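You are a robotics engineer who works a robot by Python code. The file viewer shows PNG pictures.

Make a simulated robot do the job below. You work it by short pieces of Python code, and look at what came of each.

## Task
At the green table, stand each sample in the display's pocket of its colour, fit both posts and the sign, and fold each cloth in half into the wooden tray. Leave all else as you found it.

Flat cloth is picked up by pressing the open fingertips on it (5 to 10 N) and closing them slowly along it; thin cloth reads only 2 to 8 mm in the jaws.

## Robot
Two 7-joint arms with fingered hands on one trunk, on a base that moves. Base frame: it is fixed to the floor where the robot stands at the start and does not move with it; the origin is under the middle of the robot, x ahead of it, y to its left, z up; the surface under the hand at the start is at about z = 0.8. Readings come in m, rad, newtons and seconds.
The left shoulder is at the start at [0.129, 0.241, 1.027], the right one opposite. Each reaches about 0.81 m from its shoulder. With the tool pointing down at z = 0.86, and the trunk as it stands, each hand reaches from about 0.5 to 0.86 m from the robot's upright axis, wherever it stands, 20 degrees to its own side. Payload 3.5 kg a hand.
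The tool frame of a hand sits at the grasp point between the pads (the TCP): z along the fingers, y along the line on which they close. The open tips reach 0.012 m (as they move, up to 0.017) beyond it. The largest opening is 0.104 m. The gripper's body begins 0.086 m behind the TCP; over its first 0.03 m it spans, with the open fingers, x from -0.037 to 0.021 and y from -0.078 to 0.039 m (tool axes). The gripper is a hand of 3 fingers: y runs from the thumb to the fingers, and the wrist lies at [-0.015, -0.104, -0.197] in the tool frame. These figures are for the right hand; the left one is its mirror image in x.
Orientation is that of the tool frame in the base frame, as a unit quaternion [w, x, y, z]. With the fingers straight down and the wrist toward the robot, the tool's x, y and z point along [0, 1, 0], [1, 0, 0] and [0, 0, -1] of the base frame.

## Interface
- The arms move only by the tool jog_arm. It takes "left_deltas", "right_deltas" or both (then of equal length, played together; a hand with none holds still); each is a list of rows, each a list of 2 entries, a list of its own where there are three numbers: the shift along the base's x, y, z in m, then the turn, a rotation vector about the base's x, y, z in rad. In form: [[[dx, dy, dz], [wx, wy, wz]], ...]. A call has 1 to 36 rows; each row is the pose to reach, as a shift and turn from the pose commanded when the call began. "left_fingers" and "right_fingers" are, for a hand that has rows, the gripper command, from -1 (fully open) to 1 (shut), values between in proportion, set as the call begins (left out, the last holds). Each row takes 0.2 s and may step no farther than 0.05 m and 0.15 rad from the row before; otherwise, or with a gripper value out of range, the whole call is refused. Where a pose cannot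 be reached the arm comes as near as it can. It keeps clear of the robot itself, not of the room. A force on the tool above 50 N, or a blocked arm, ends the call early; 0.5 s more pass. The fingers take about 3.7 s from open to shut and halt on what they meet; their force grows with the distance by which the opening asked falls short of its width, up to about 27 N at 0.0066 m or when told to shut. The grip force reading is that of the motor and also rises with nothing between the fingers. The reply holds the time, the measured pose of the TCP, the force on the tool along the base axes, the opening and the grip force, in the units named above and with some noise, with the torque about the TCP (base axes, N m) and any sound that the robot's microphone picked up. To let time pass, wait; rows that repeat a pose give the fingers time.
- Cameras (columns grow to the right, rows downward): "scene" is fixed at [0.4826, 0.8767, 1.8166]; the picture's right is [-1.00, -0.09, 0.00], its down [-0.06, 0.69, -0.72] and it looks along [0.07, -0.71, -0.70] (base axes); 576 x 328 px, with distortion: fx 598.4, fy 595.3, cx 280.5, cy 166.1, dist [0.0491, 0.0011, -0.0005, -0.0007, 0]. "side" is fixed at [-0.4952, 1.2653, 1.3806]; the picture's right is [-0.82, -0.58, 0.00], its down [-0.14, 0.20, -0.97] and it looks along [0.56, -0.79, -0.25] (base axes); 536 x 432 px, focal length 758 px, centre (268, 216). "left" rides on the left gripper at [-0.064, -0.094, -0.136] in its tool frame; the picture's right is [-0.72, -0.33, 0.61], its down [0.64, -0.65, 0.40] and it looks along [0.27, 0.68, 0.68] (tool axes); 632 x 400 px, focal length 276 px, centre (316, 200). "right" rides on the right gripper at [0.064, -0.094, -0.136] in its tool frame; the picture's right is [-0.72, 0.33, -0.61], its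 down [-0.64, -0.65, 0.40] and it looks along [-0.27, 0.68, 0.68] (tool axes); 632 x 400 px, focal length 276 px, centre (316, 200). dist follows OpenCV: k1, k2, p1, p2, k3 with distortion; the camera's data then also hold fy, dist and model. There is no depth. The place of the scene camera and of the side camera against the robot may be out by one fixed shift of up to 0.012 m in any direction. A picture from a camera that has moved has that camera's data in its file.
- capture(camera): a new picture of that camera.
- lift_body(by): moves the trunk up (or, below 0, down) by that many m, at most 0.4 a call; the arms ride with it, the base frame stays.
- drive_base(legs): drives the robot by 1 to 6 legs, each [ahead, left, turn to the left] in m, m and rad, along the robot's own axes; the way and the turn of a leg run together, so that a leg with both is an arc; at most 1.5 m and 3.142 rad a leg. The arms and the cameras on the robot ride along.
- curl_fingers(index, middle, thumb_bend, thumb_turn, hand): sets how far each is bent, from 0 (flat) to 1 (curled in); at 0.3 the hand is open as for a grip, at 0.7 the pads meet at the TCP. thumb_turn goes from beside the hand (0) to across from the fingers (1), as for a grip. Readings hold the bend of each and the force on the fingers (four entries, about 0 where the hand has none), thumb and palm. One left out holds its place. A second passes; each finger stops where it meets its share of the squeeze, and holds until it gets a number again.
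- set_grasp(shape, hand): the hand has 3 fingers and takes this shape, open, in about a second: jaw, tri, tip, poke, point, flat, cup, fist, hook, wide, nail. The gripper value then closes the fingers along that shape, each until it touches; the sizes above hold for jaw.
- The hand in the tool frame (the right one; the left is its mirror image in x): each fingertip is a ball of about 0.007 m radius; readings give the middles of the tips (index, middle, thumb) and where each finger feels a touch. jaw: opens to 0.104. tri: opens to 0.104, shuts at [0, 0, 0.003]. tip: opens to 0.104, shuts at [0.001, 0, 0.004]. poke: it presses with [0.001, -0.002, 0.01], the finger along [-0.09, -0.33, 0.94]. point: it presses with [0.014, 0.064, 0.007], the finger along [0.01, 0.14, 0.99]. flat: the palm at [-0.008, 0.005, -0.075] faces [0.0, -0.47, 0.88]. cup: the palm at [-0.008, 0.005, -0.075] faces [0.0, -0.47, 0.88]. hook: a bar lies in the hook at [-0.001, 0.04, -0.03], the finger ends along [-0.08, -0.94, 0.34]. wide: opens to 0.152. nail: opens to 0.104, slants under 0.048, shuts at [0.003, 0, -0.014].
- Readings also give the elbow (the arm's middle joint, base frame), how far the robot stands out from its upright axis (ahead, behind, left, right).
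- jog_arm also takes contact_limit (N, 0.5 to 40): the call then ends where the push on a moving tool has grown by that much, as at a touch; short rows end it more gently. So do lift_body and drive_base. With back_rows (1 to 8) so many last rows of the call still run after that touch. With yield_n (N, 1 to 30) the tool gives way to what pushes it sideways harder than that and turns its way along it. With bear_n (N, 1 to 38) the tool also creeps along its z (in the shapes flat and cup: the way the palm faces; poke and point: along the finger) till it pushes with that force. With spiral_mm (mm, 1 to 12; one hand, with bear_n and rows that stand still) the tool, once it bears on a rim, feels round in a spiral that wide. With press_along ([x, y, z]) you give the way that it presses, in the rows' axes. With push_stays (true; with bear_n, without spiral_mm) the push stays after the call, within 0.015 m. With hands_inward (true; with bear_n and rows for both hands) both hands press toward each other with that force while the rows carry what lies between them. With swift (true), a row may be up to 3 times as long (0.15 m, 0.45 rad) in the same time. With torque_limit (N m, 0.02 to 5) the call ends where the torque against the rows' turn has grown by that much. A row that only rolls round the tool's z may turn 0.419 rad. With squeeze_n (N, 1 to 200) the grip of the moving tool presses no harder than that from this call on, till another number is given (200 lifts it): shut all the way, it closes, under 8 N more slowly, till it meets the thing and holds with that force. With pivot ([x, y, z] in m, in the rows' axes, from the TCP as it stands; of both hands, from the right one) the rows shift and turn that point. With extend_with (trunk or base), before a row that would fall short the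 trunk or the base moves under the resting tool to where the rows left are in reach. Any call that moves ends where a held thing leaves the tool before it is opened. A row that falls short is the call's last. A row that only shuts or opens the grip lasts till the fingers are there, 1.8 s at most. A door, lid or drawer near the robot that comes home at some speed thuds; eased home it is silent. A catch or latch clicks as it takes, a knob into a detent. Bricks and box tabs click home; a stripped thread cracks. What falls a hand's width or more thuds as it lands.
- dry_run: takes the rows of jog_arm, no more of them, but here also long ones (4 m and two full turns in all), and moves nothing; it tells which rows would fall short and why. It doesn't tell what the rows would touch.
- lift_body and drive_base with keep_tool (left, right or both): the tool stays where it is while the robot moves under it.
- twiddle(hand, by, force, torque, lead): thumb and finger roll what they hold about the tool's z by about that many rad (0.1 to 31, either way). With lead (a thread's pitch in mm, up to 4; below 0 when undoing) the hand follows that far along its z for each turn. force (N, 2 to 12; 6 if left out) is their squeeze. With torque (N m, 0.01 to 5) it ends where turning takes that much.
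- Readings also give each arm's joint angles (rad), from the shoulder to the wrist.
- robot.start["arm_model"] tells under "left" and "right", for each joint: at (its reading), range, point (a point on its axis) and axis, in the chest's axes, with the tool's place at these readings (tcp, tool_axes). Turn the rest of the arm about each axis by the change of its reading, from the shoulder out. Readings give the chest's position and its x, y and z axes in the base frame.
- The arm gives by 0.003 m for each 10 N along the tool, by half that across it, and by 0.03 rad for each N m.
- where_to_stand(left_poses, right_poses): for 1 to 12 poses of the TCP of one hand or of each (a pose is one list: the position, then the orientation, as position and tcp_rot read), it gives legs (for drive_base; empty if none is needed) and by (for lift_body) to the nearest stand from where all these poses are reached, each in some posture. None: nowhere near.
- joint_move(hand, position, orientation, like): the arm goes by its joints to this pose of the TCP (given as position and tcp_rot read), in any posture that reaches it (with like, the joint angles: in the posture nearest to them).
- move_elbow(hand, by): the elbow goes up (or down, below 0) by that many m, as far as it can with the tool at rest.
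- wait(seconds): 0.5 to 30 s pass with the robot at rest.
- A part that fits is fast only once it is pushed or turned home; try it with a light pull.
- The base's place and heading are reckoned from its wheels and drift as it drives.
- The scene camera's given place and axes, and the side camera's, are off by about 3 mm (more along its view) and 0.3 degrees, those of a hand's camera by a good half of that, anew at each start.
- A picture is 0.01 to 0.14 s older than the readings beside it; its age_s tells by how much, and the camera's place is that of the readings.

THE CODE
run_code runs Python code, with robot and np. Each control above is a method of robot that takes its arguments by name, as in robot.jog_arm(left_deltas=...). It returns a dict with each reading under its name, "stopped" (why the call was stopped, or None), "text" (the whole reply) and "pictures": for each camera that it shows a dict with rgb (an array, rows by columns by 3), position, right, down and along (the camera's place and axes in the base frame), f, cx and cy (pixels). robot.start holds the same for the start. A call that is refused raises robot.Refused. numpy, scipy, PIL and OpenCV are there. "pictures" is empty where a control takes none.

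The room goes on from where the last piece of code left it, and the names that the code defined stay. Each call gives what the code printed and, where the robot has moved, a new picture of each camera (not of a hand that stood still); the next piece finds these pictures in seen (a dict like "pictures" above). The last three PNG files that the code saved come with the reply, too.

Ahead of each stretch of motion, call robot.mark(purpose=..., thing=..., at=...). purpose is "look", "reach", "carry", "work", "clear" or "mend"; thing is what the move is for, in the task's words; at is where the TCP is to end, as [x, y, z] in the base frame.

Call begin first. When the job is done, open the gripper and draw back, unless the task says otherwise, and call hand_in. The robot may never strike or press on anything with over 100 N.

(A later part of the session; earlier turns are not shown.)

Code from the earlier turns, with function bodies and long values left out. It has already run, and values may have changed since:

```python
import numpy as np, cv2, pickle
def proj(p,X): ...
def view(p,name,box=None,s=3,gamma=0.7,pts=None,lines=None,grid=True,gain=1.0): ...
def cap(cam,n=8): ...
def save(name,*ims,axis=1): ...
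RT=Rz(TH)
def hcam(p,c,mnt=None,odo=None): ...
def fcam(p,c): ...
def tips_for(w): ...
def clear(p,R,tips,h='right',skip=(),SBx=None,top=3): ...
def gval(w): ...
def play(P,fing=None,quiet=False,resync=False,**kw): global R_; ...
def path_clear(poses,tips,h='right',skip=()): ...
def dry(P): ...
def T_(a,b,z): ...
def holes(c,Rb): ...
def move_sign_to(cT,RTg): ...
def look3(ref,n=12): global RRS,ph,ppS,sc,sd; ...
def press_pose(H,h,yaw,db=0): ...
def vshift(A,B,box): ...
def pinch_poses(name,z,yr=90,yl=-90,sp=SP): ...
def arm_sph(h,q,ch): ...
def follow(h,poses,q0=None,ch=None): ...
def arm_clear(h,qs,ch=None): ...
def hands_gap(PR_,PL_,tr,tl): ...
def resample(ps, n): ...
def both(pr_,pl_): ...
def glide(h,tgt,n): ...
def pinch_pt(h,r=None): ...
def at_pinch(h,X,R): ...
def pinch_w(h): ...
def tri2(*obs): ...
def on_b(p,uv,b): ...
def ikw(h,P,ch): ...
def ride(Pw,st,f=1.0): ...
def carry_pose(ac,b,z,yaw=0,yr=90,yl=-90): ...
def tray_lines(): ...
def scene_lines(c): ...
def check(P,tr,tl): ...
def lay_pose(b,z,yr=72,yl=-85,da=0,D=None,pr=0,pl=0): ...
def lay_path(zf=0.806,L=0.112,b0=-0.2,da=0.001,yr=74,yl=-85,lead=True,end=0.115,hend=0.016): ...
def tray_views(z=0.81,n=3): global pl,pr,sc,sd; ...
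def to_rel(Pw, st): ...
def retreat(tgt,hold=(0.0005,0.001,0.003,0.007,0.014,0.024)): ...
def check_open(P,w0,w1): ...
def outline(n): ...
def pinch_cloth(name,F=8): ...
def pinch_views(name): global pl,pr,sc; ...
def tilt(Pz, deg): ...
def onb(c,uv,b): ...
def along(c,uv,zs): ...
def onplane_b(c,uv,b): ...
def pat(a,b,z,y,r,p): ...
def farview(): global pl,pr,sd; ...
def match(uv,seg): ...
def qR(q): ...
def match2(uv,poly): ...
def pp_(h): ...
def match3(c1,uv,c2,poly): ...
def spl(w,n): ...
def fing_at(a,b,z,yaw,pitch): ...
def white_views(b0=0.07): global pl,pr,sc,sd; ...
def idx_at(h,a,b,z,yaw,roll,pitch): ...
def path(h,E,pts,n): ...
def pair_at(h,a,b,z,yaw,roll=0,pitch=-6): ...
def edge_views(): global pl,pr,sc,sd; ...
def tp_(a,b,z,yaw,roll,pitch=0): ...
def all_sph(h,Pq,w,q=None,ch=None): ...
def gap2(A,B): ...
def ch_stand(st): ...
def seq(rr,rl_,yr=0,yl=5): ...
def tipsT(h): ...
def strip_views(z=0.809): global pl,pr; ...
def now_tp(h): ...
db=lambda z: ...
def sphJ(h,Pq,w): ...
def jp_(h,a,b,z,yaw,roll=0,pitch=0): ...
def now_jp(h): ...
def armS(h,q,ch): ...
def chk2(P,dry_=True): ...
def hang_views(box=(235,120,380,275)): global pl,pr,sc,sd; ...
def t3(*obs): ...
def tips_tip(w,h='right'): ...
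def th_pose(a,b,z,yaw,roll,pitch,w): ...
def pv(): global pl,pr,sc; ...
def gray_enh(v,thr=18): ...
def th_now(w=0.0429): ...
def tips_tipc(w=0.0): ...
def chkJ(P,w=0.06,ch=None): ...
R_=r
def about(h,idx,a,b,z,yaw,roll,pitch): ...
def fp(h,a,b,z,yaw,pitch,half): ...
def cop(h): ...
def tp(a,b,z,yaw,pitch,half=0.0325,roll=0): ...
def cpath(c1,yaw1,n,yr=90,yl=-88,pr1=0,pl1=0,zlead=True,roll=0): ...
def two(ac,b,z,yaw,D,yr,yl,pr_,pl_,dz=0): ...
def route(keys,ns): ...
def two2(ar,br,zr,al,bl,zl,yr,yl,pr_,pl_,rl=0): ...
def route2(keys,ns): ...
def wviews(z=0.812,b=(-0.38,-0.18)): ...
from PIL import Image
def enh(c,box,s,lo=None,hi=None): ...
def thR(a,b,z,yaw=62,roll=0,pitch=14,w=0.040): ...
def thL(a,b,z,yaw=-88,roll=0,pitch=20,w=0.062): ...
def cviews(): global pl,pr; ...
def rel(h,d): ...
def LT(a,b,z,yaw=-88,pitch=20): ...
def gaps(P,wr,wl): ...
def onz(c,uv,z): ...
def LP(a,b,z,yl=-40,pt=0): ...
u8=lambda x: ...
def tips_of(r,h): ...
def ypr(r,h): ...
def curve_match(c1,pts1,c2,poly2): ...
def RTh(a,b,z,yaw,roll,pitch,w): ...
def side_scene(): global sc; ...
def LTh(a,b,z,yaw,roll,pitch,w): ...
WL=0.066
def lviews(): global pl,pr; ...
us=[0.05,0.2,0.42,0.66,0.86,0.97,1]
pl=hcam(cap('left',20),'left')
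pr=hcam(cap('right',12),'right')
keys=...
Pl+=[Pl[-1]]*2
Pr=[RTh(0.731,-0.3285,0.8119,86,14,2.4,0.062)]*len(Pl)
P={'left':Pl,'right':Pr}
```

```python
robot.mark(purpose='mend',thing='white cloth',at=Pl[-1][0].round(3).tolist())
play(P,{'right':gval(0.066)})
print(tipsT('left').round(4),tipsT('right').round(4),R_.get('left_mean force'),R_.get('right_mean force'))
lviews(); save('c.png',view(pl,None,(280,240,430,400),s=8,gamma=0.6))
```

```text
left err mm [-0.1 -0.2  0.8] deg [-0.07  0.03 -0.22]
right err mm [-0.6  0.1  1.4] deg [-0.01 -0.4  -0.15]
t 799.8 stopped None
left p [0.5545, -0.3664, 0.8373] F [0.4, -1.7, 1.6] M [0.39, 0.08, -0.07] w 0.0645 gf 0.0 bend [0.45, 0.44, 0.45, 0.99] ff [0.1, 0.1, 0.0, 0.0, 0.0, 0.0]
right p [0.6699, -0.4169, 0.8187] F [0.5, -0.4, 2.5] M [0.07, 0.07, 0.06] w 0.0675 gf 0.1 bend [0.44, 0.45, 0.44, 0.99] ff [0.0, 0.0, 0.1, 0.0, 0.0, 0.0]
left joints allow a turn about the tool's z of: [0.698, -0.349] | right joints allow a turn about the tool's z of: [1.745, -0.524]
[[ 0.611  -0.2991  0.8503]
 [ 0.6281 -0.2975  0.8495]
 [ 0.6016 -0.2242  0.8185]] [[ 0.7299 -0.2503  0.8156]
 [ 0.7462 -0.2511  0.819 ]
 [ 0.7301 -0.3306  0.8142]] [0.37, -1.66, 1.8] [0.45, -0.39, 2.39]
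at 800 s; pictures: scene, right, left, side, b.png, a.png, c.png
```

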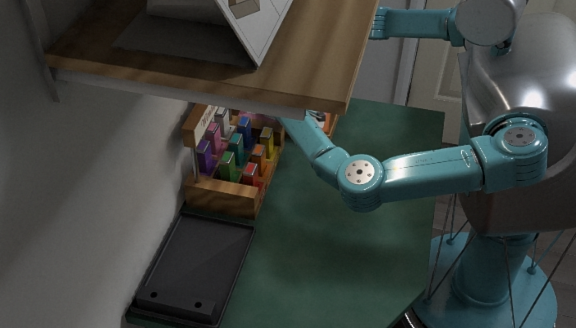

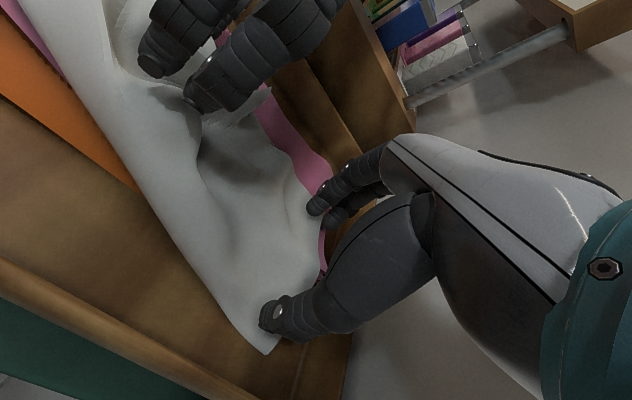

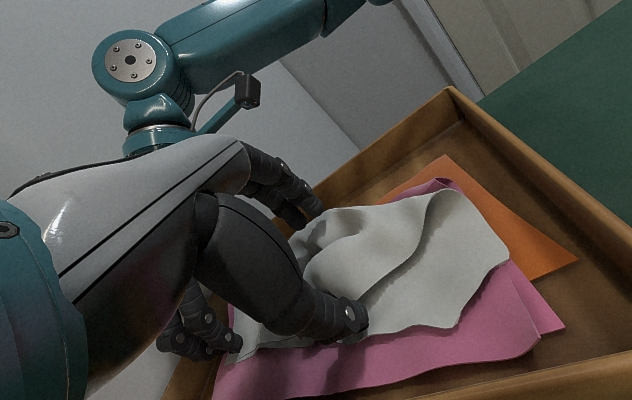

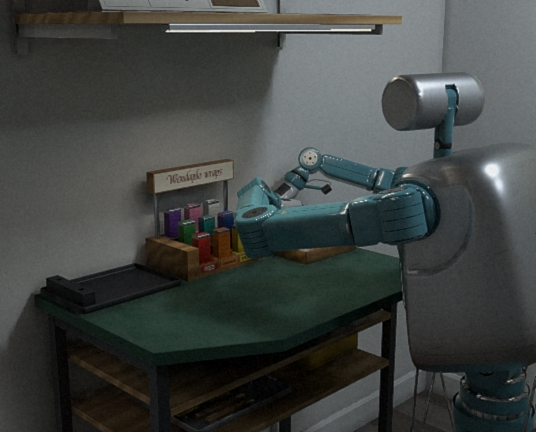

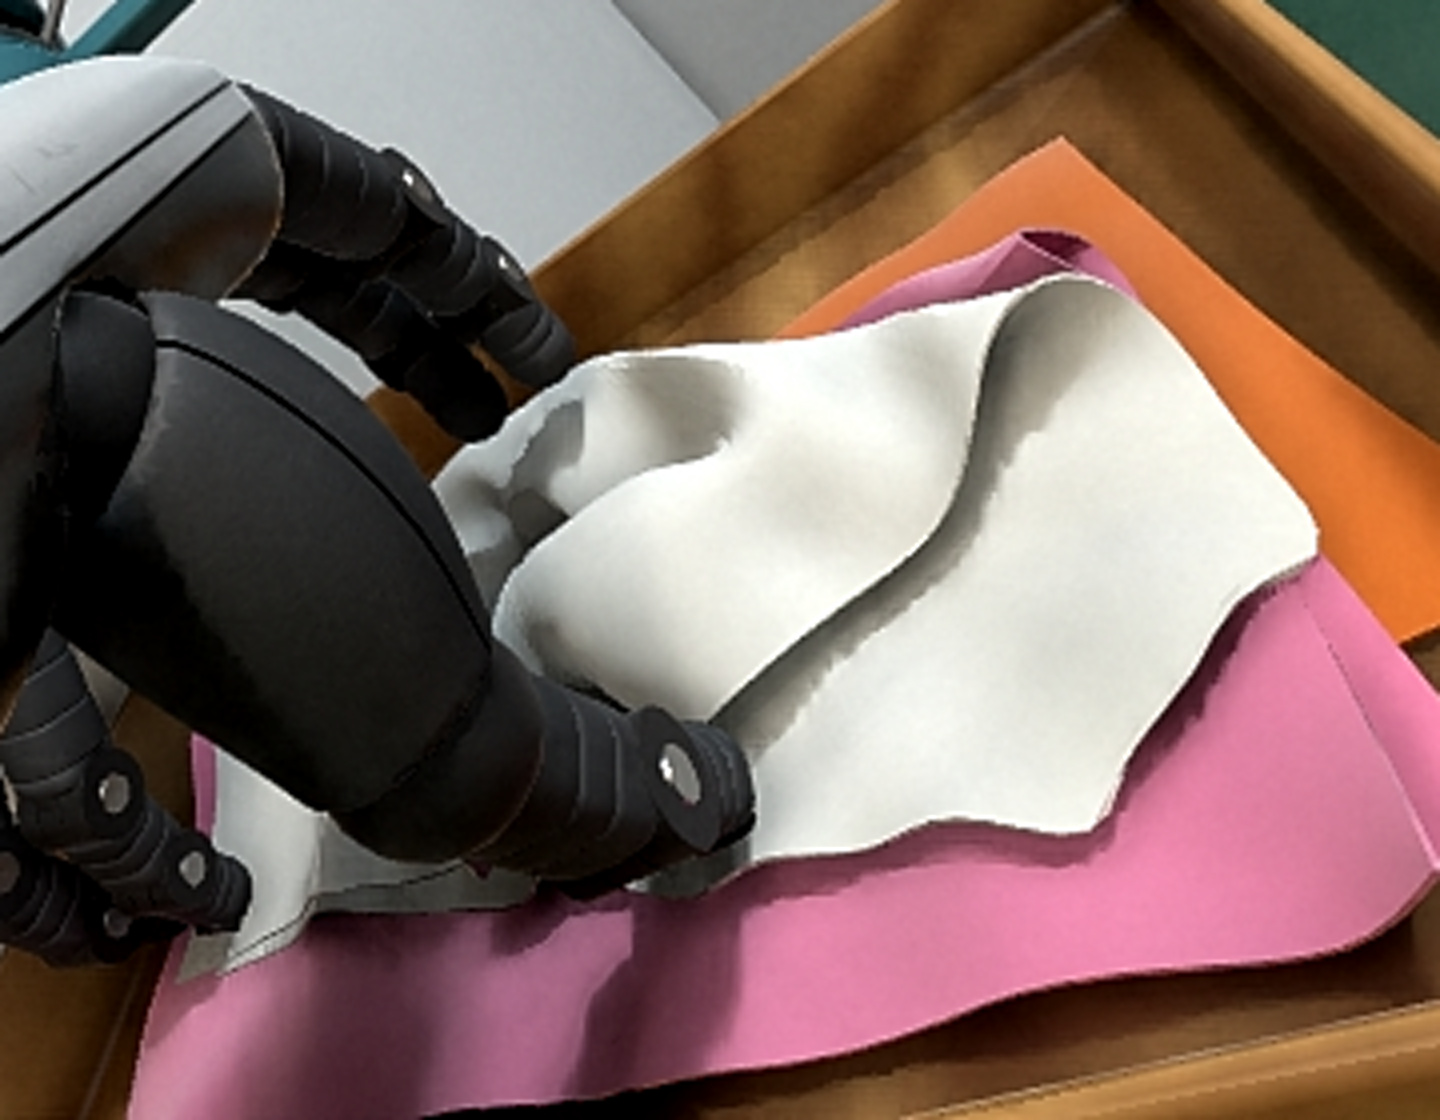

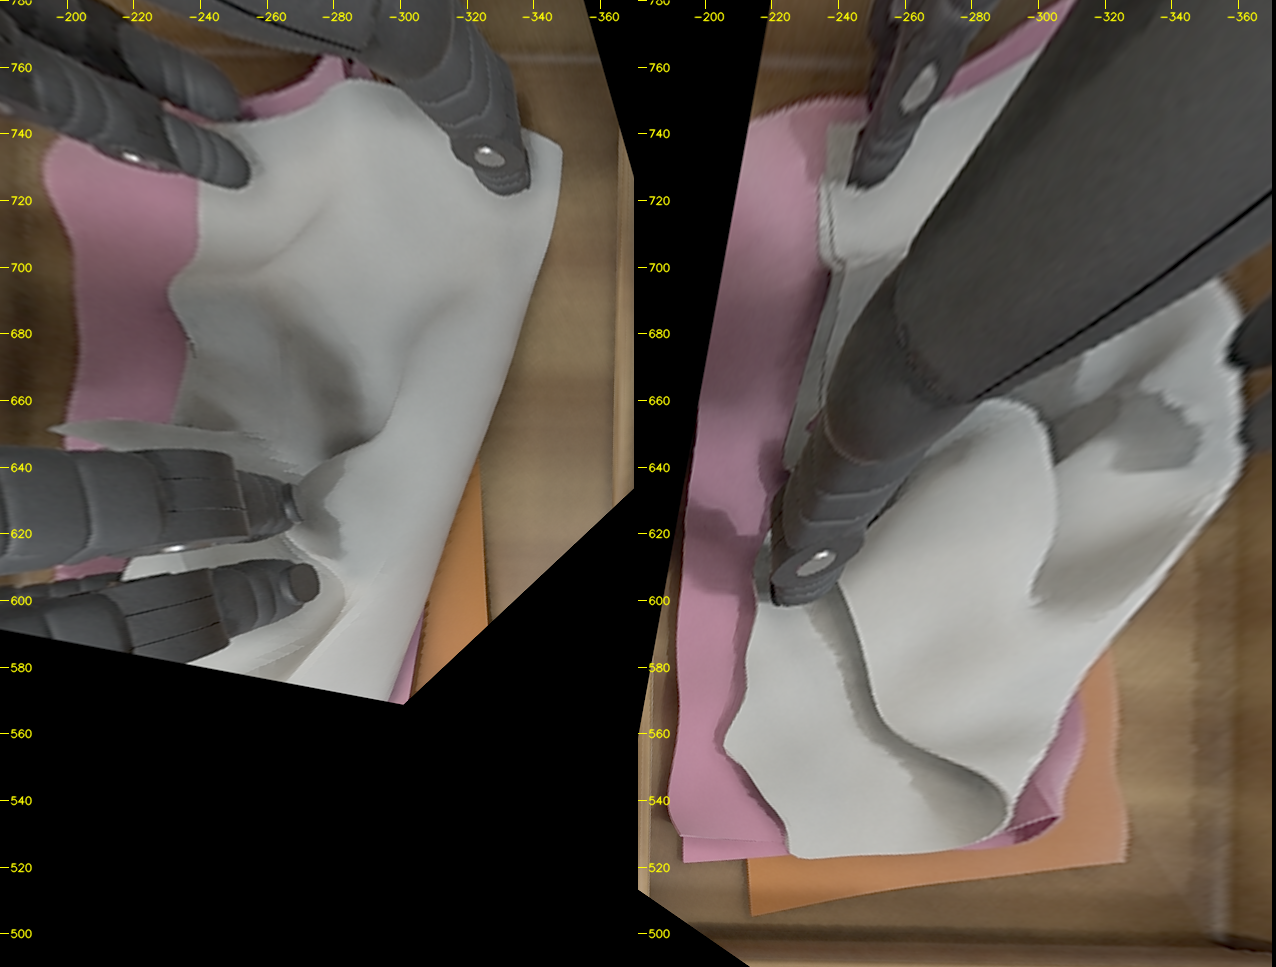

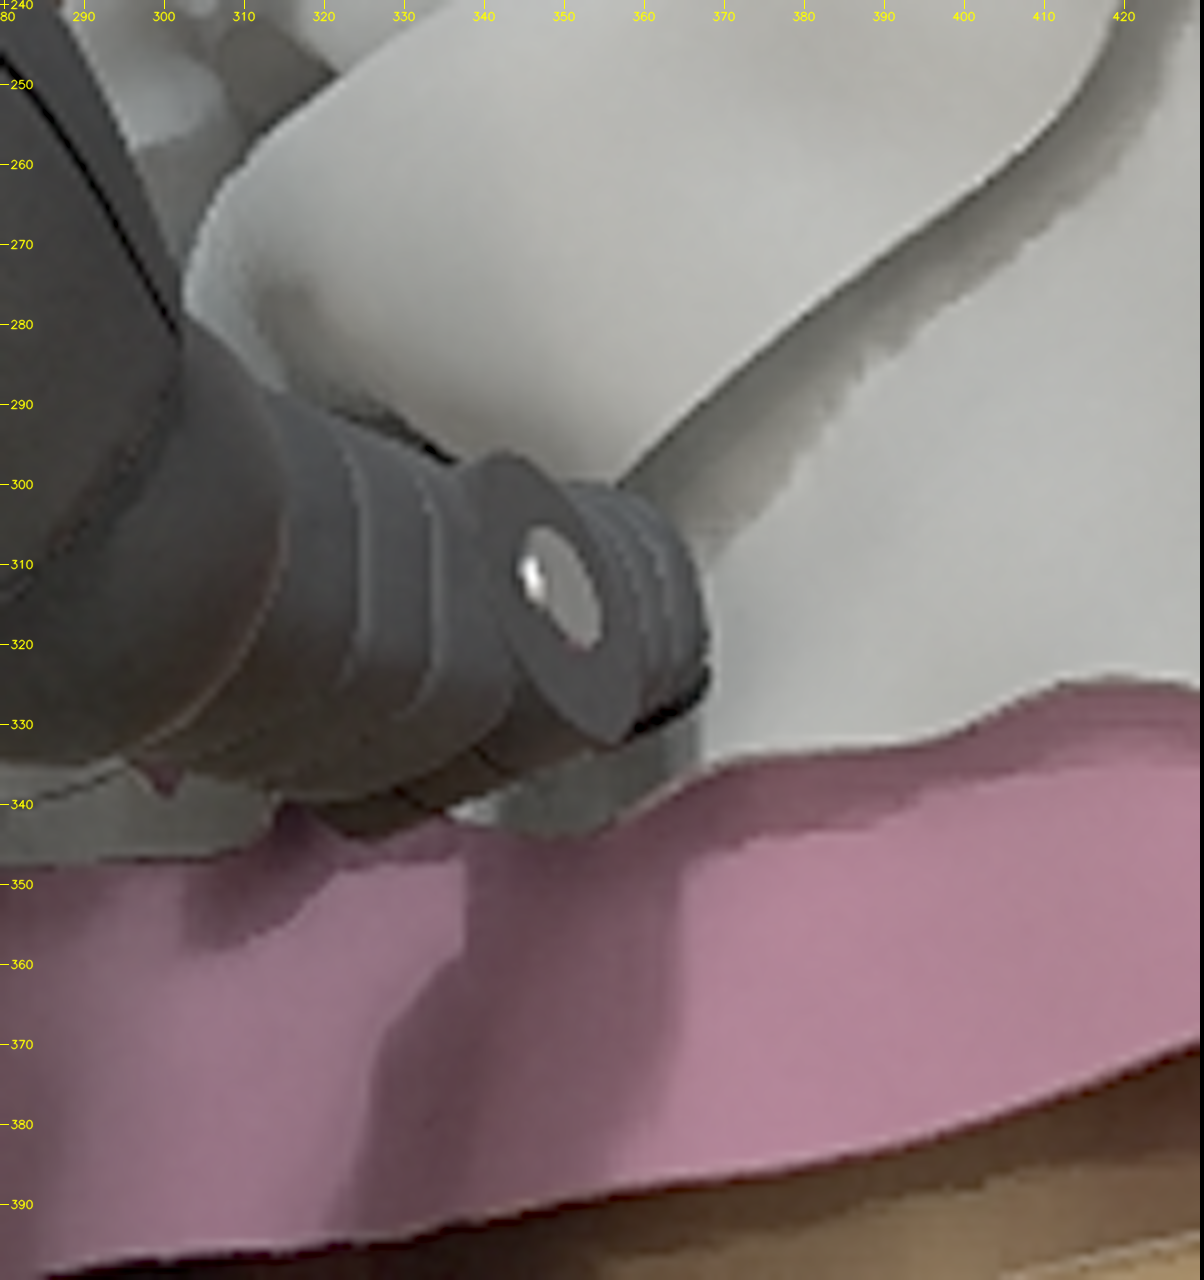

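```python
us=[0,0.05,0.18,0.38,0.62,0.82,0.95,1]
Pl=[LTh(0.602-0.040*u,-0.2252-0.001*u,0.8158,-78,0,23,WL) for u in us]
Pr=[RTh(0.731,-0.3285,0.8114,86,14,2.4,0.062)]*len(Pl)
robot.mark(purpose='mend',thing='white cloth',at=Pl[-1][0].round(3).tolist())
play({'left':Pl,'right':Pr})
print(tipsT('left').round(4),tipsT('right').round(4))
lviews(); save('c.png',view(pl,None,(260,240,430,400),s=7,gamma=0.6))
```

```text
left err mm [-0.4  0.1  1. ] deg [-0.07  0.05 -0.1 ]
right err mm [-0.8  0.2  1.6] deg [ 0.1  -0.42 -0.14]
t 801.9 stopped None
left p [0.5147, -0.3602, 0.8363] F [-0.1, -1.8, 1.1] M [0.34, 0.02, -0.01] w 0.0645 gf 0.0 bend [0.45, 0.44, 0.45, 0.99] ff [0.0, 0.1, 0.0, 0.0, 0.0, 0.0]
right p [0.6697, -0.4168, 0.8184] F [0.3, 0.4, 4.0] M [0.02, 0.07, 0.02] w 0.0666 gf 0.0 bend [0.45, 0.45, 0.44, 0.99] ff [0.0, 0.0, 0.0, 0.0, 0.0, 0.1]
left joints allow a turn about the tool's z of: [1.222, -0.175] | right joints allow a turn about the tool's z of: [2.269, -0.524]
[[ 0.5708 -0.2998  0.8493]
 [ 0.5879 -0.2982  0.8485]
 [ 0.5612 -0.225   0.8175]] [[ 0.7297 -0.2502  0.8153]
 [ 0.746  -0.2511  0.8188]
 [ 0.7299 -0.3305  0.8139]]
at 802 s; pictures: scene, left, side, b.png, a.png, c.png
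```

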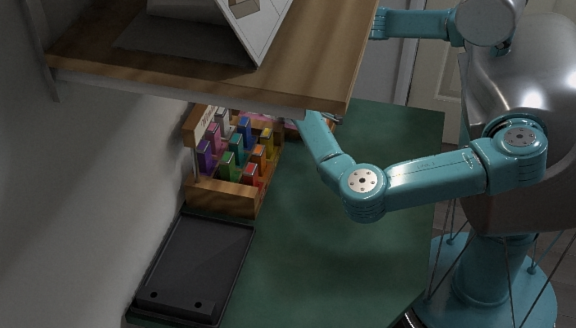

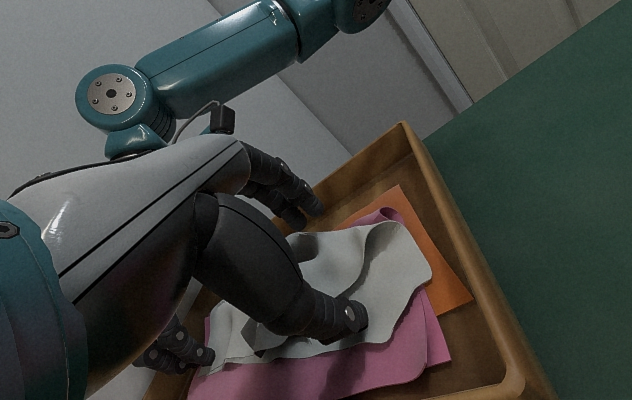

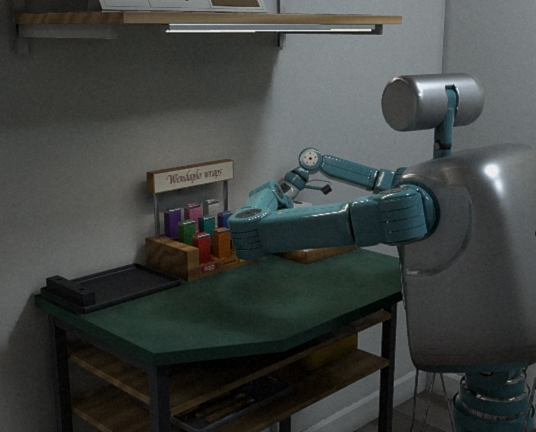

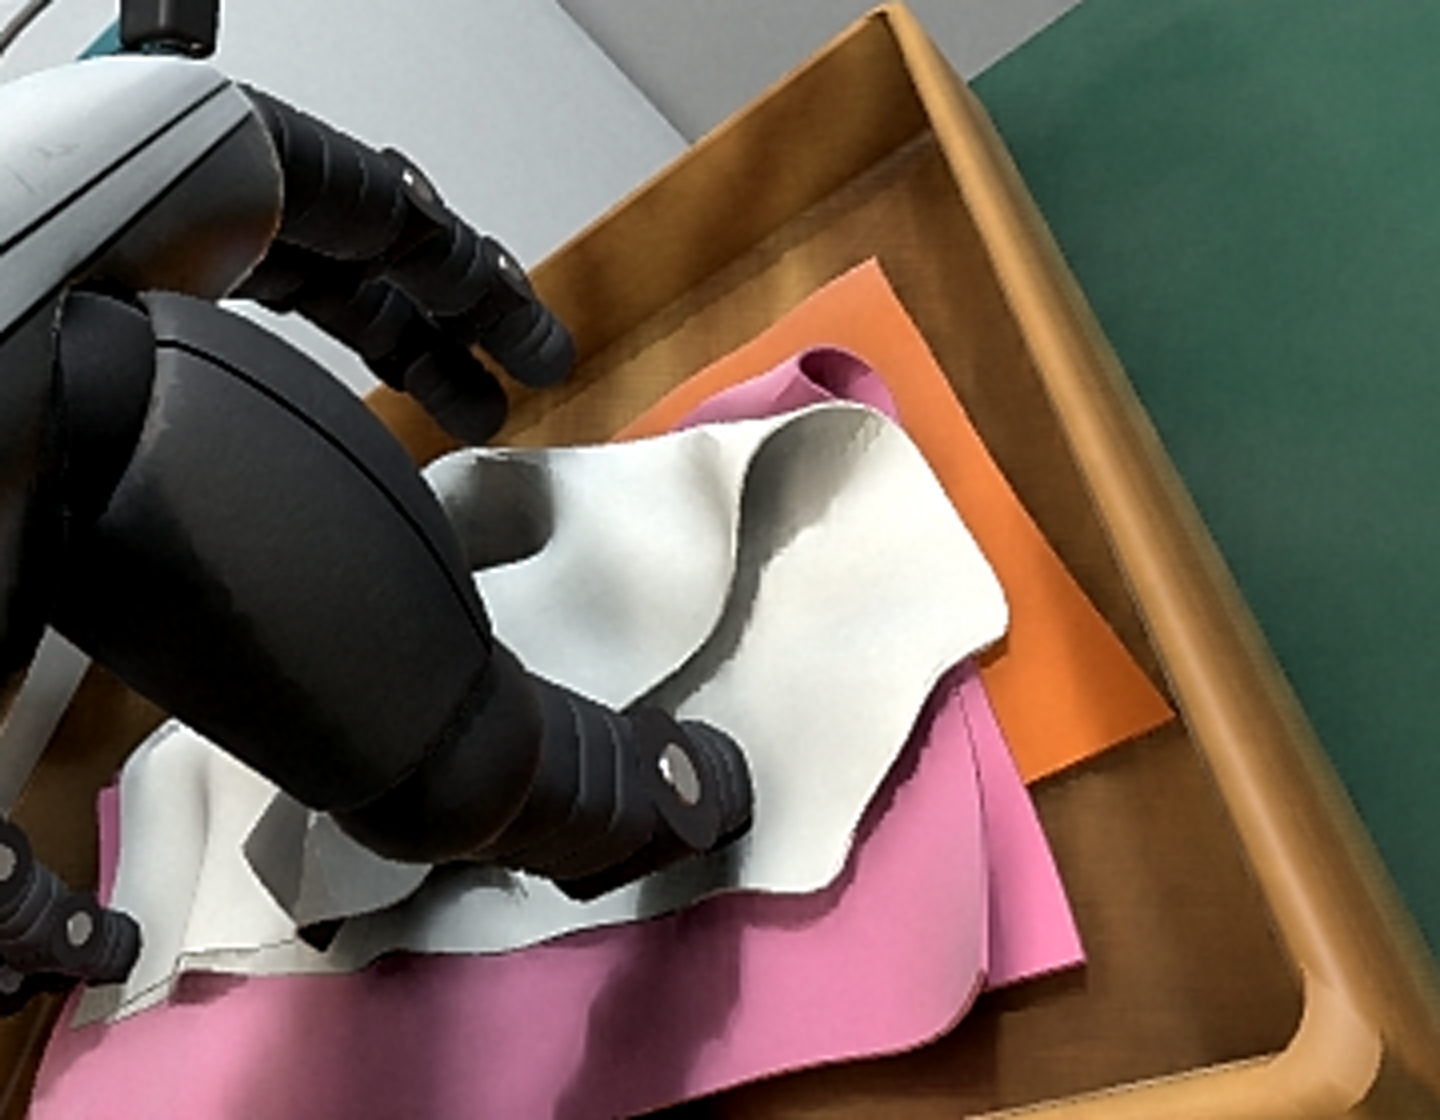

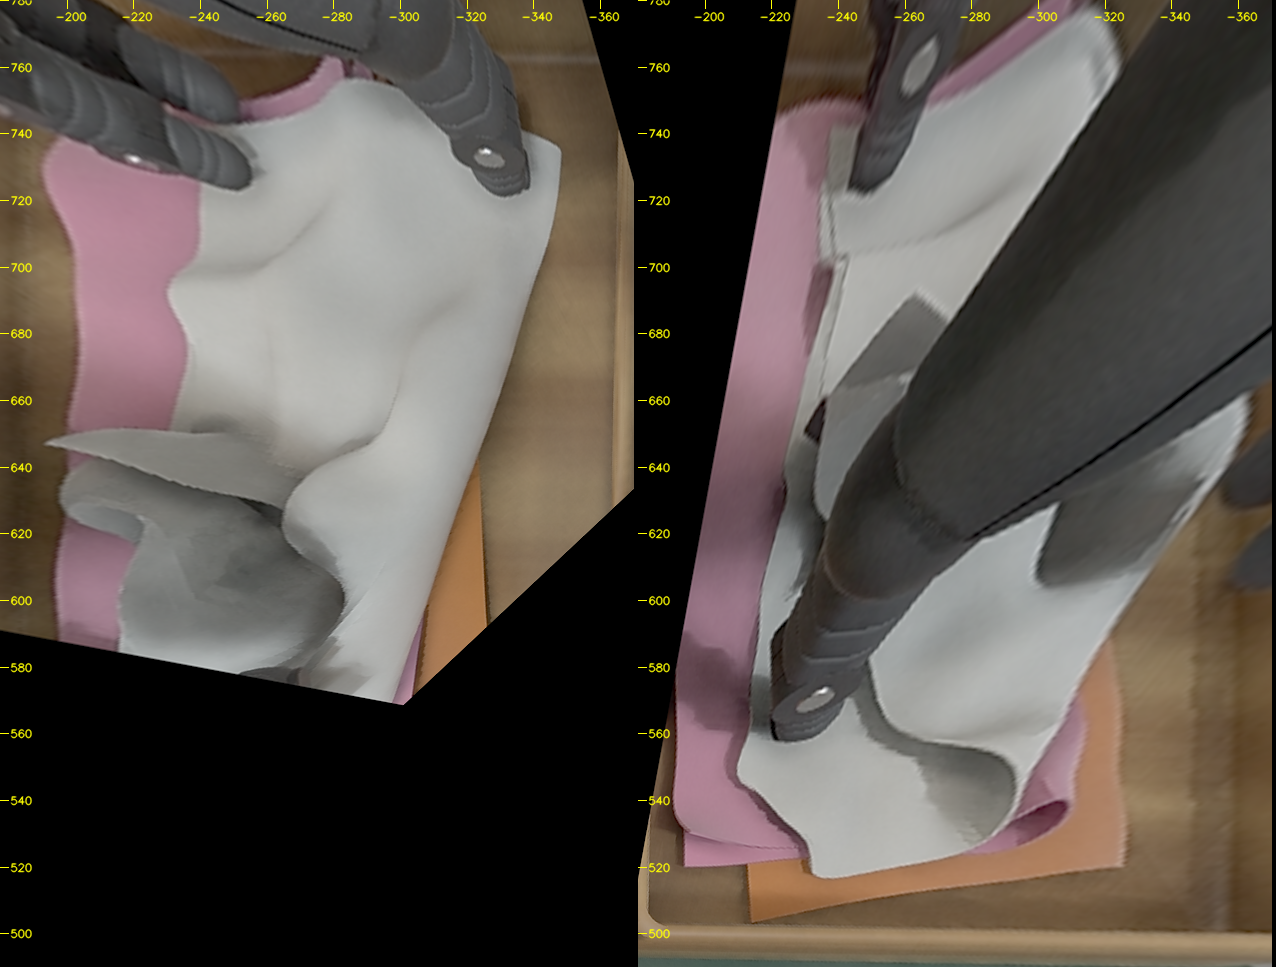

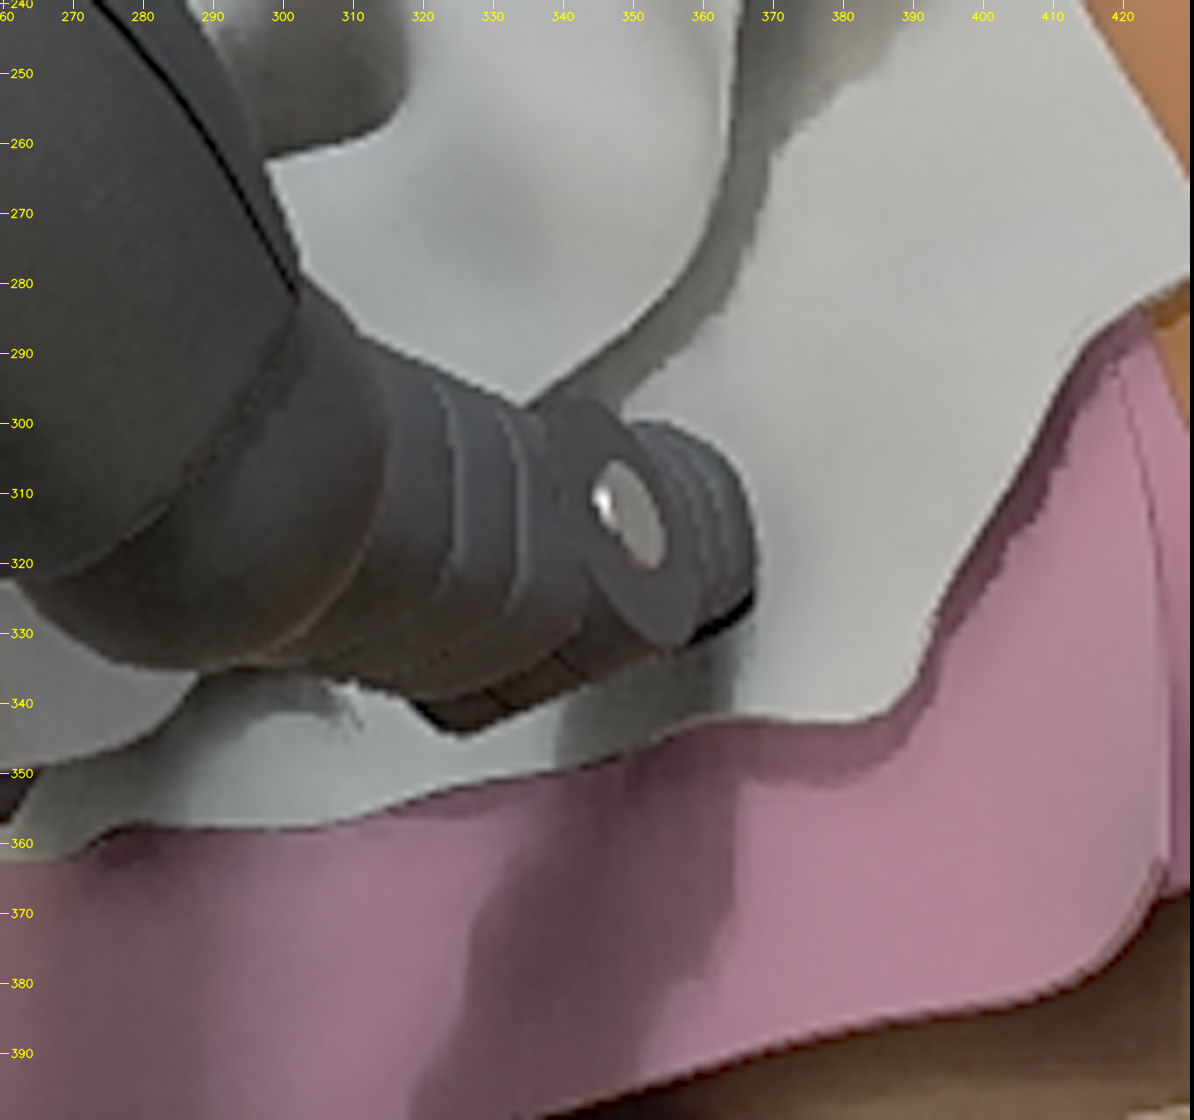

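```python
import inspect
lviews()
print(tipsT('left')); print(tipsT('right'))
```

```text
[[ 0.5708 -0.2998  0.8493]
 [ 0.5879 -0.2982  0.8485]
 [ 0.5612 -0.225   0.8175]]
[[ 0.7297 -0.2502  0.8153]
 [ 0.746  -0.2511  0.8188]
 [ 0.7299 -0.3305  0.8139]]
at 802 s; pictures: b.png, a.png
```

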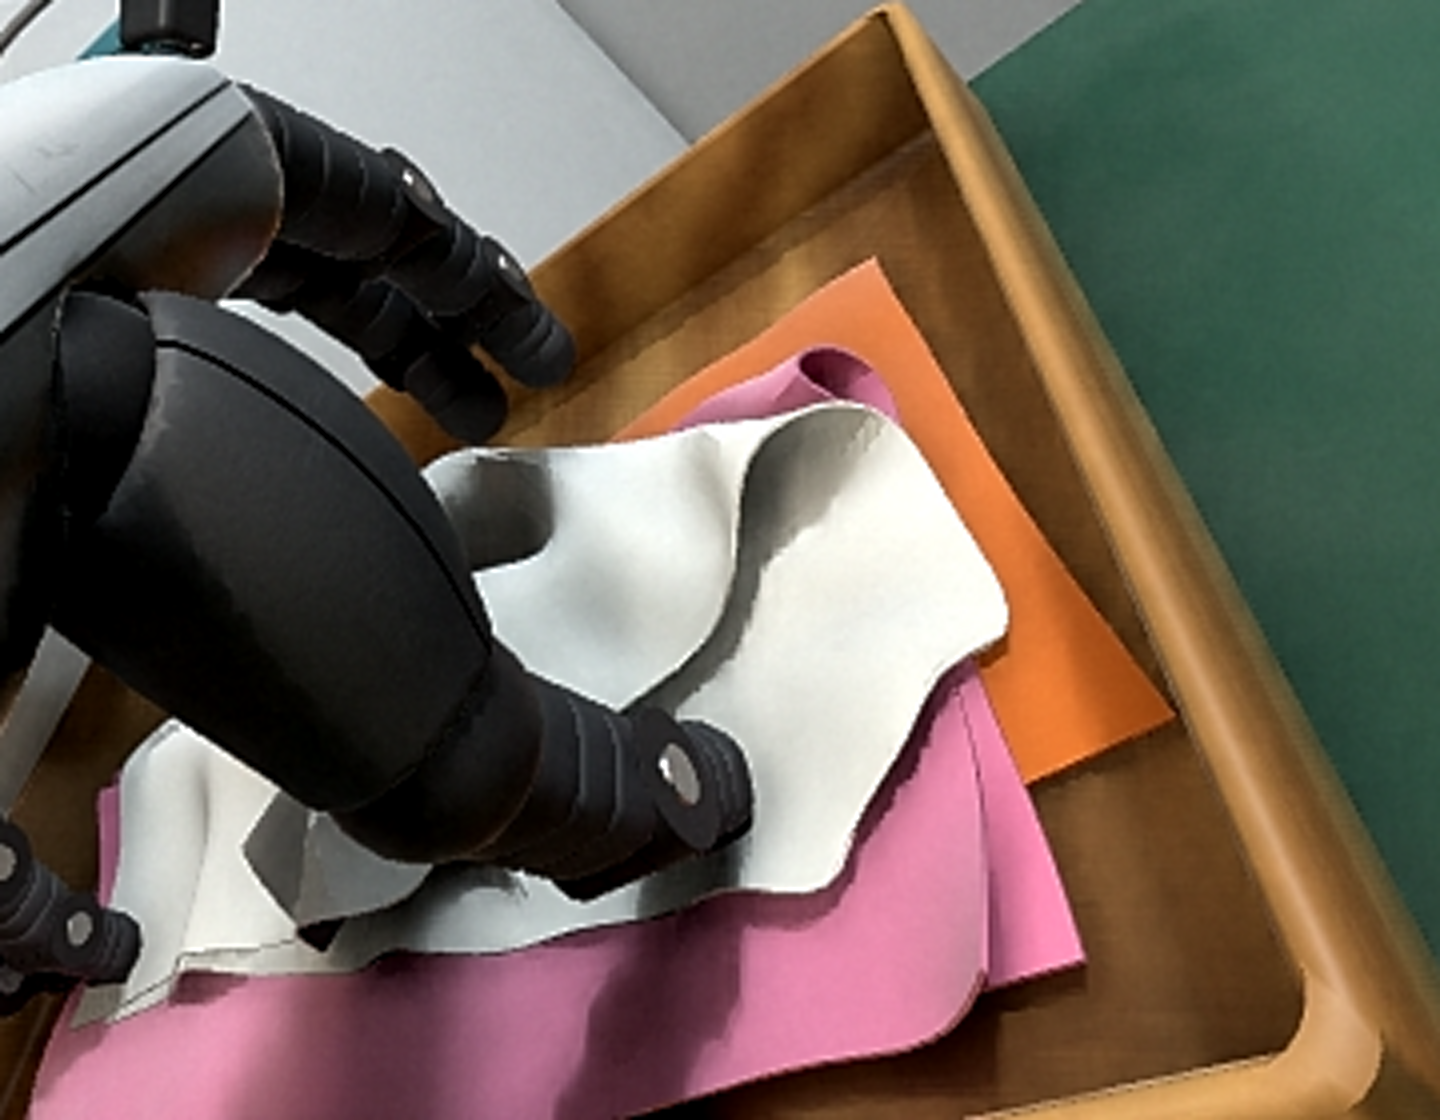

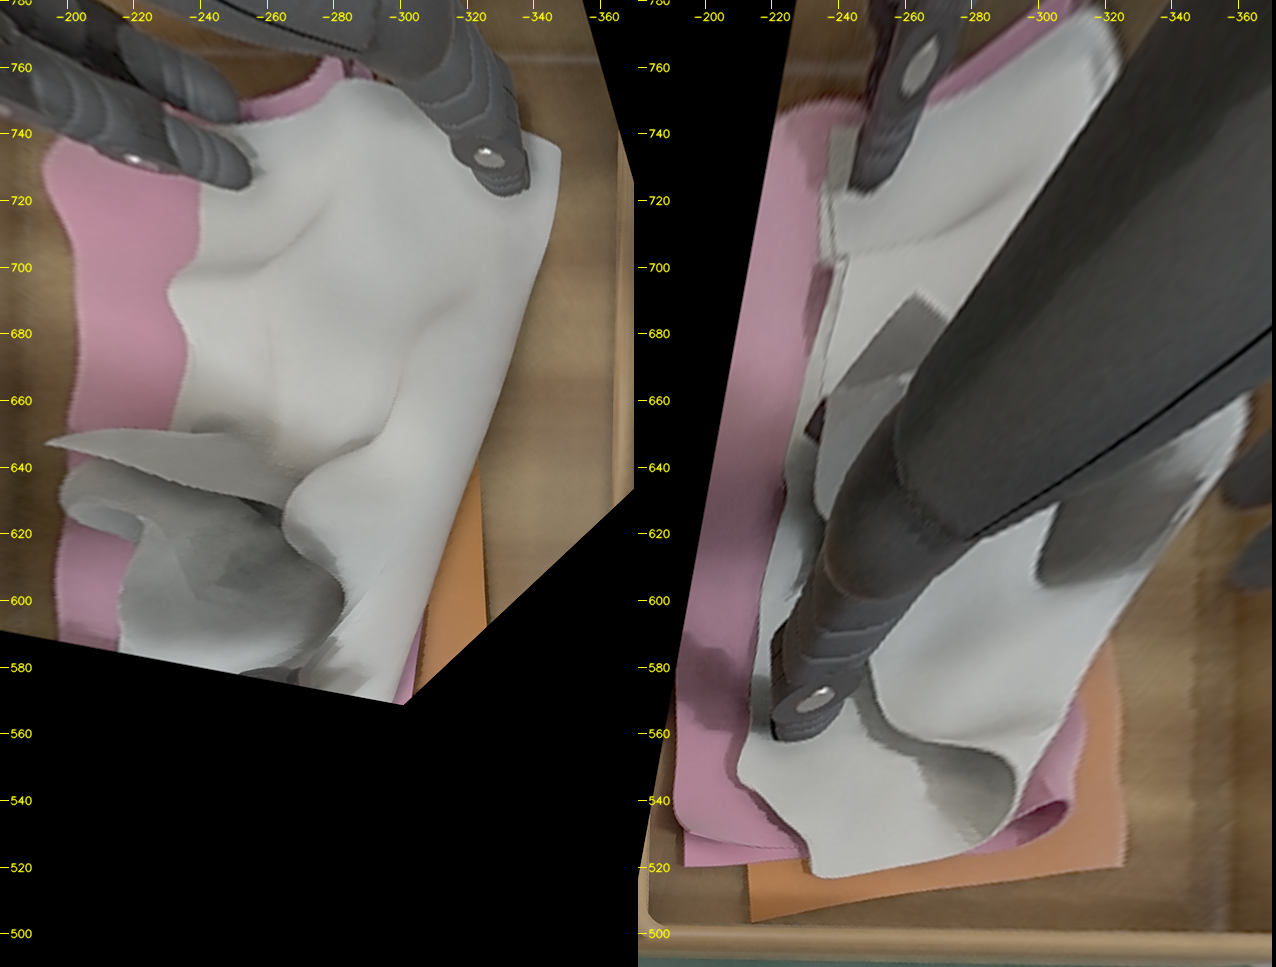

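```python
Image.fromarray(enh(pr,(0,0,632,400),2)).save('c.png')
print(proj(pr,T_(0.60,-0.223,0.812)),proj(pr,T_(0.52,-0.228,0.812)),proj(pr,T_(0.65,-0.22,0.83)))
```

```text
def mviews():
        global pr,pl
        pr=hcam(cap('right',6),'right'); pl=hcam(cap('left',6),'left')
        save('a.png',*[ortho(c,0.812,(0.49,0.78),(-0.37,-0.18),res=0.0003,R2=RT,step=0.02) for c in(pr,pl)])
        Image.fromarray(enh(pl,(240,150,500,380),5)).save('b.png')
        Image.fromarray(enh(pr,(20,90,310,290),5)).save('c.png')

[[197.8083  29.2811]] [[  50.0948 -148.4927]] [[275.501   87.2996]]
at 802 s; pictures: c.png
```

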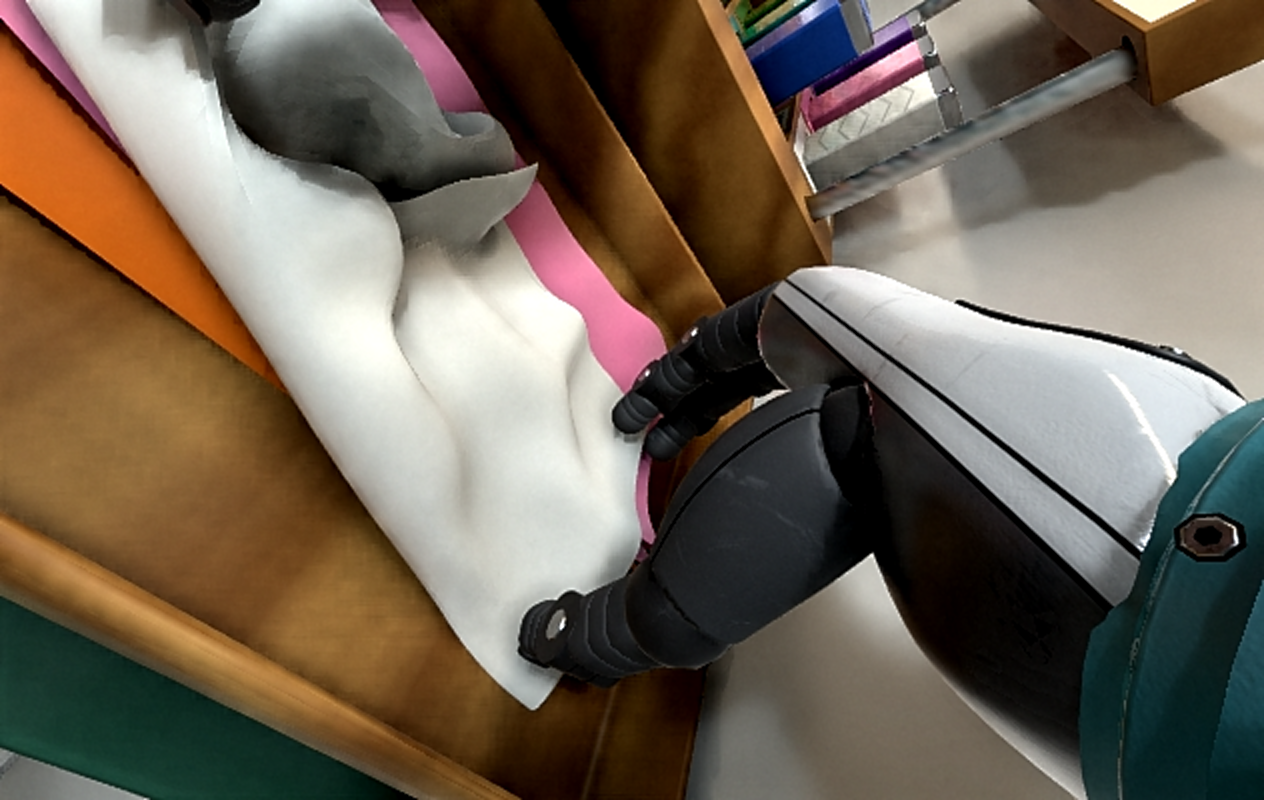

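```python
Image.fromarray(enh(pr,(60,0,300,160),6)).save('c.png')
sd=fcam(cap('side',40),'side')
side_scene()
Image.fromarray(enh(pl,(200,220,420,380),6)).save('a.png')
```

```text
at 802 s; pictures: c.png, b.png, a.png
```

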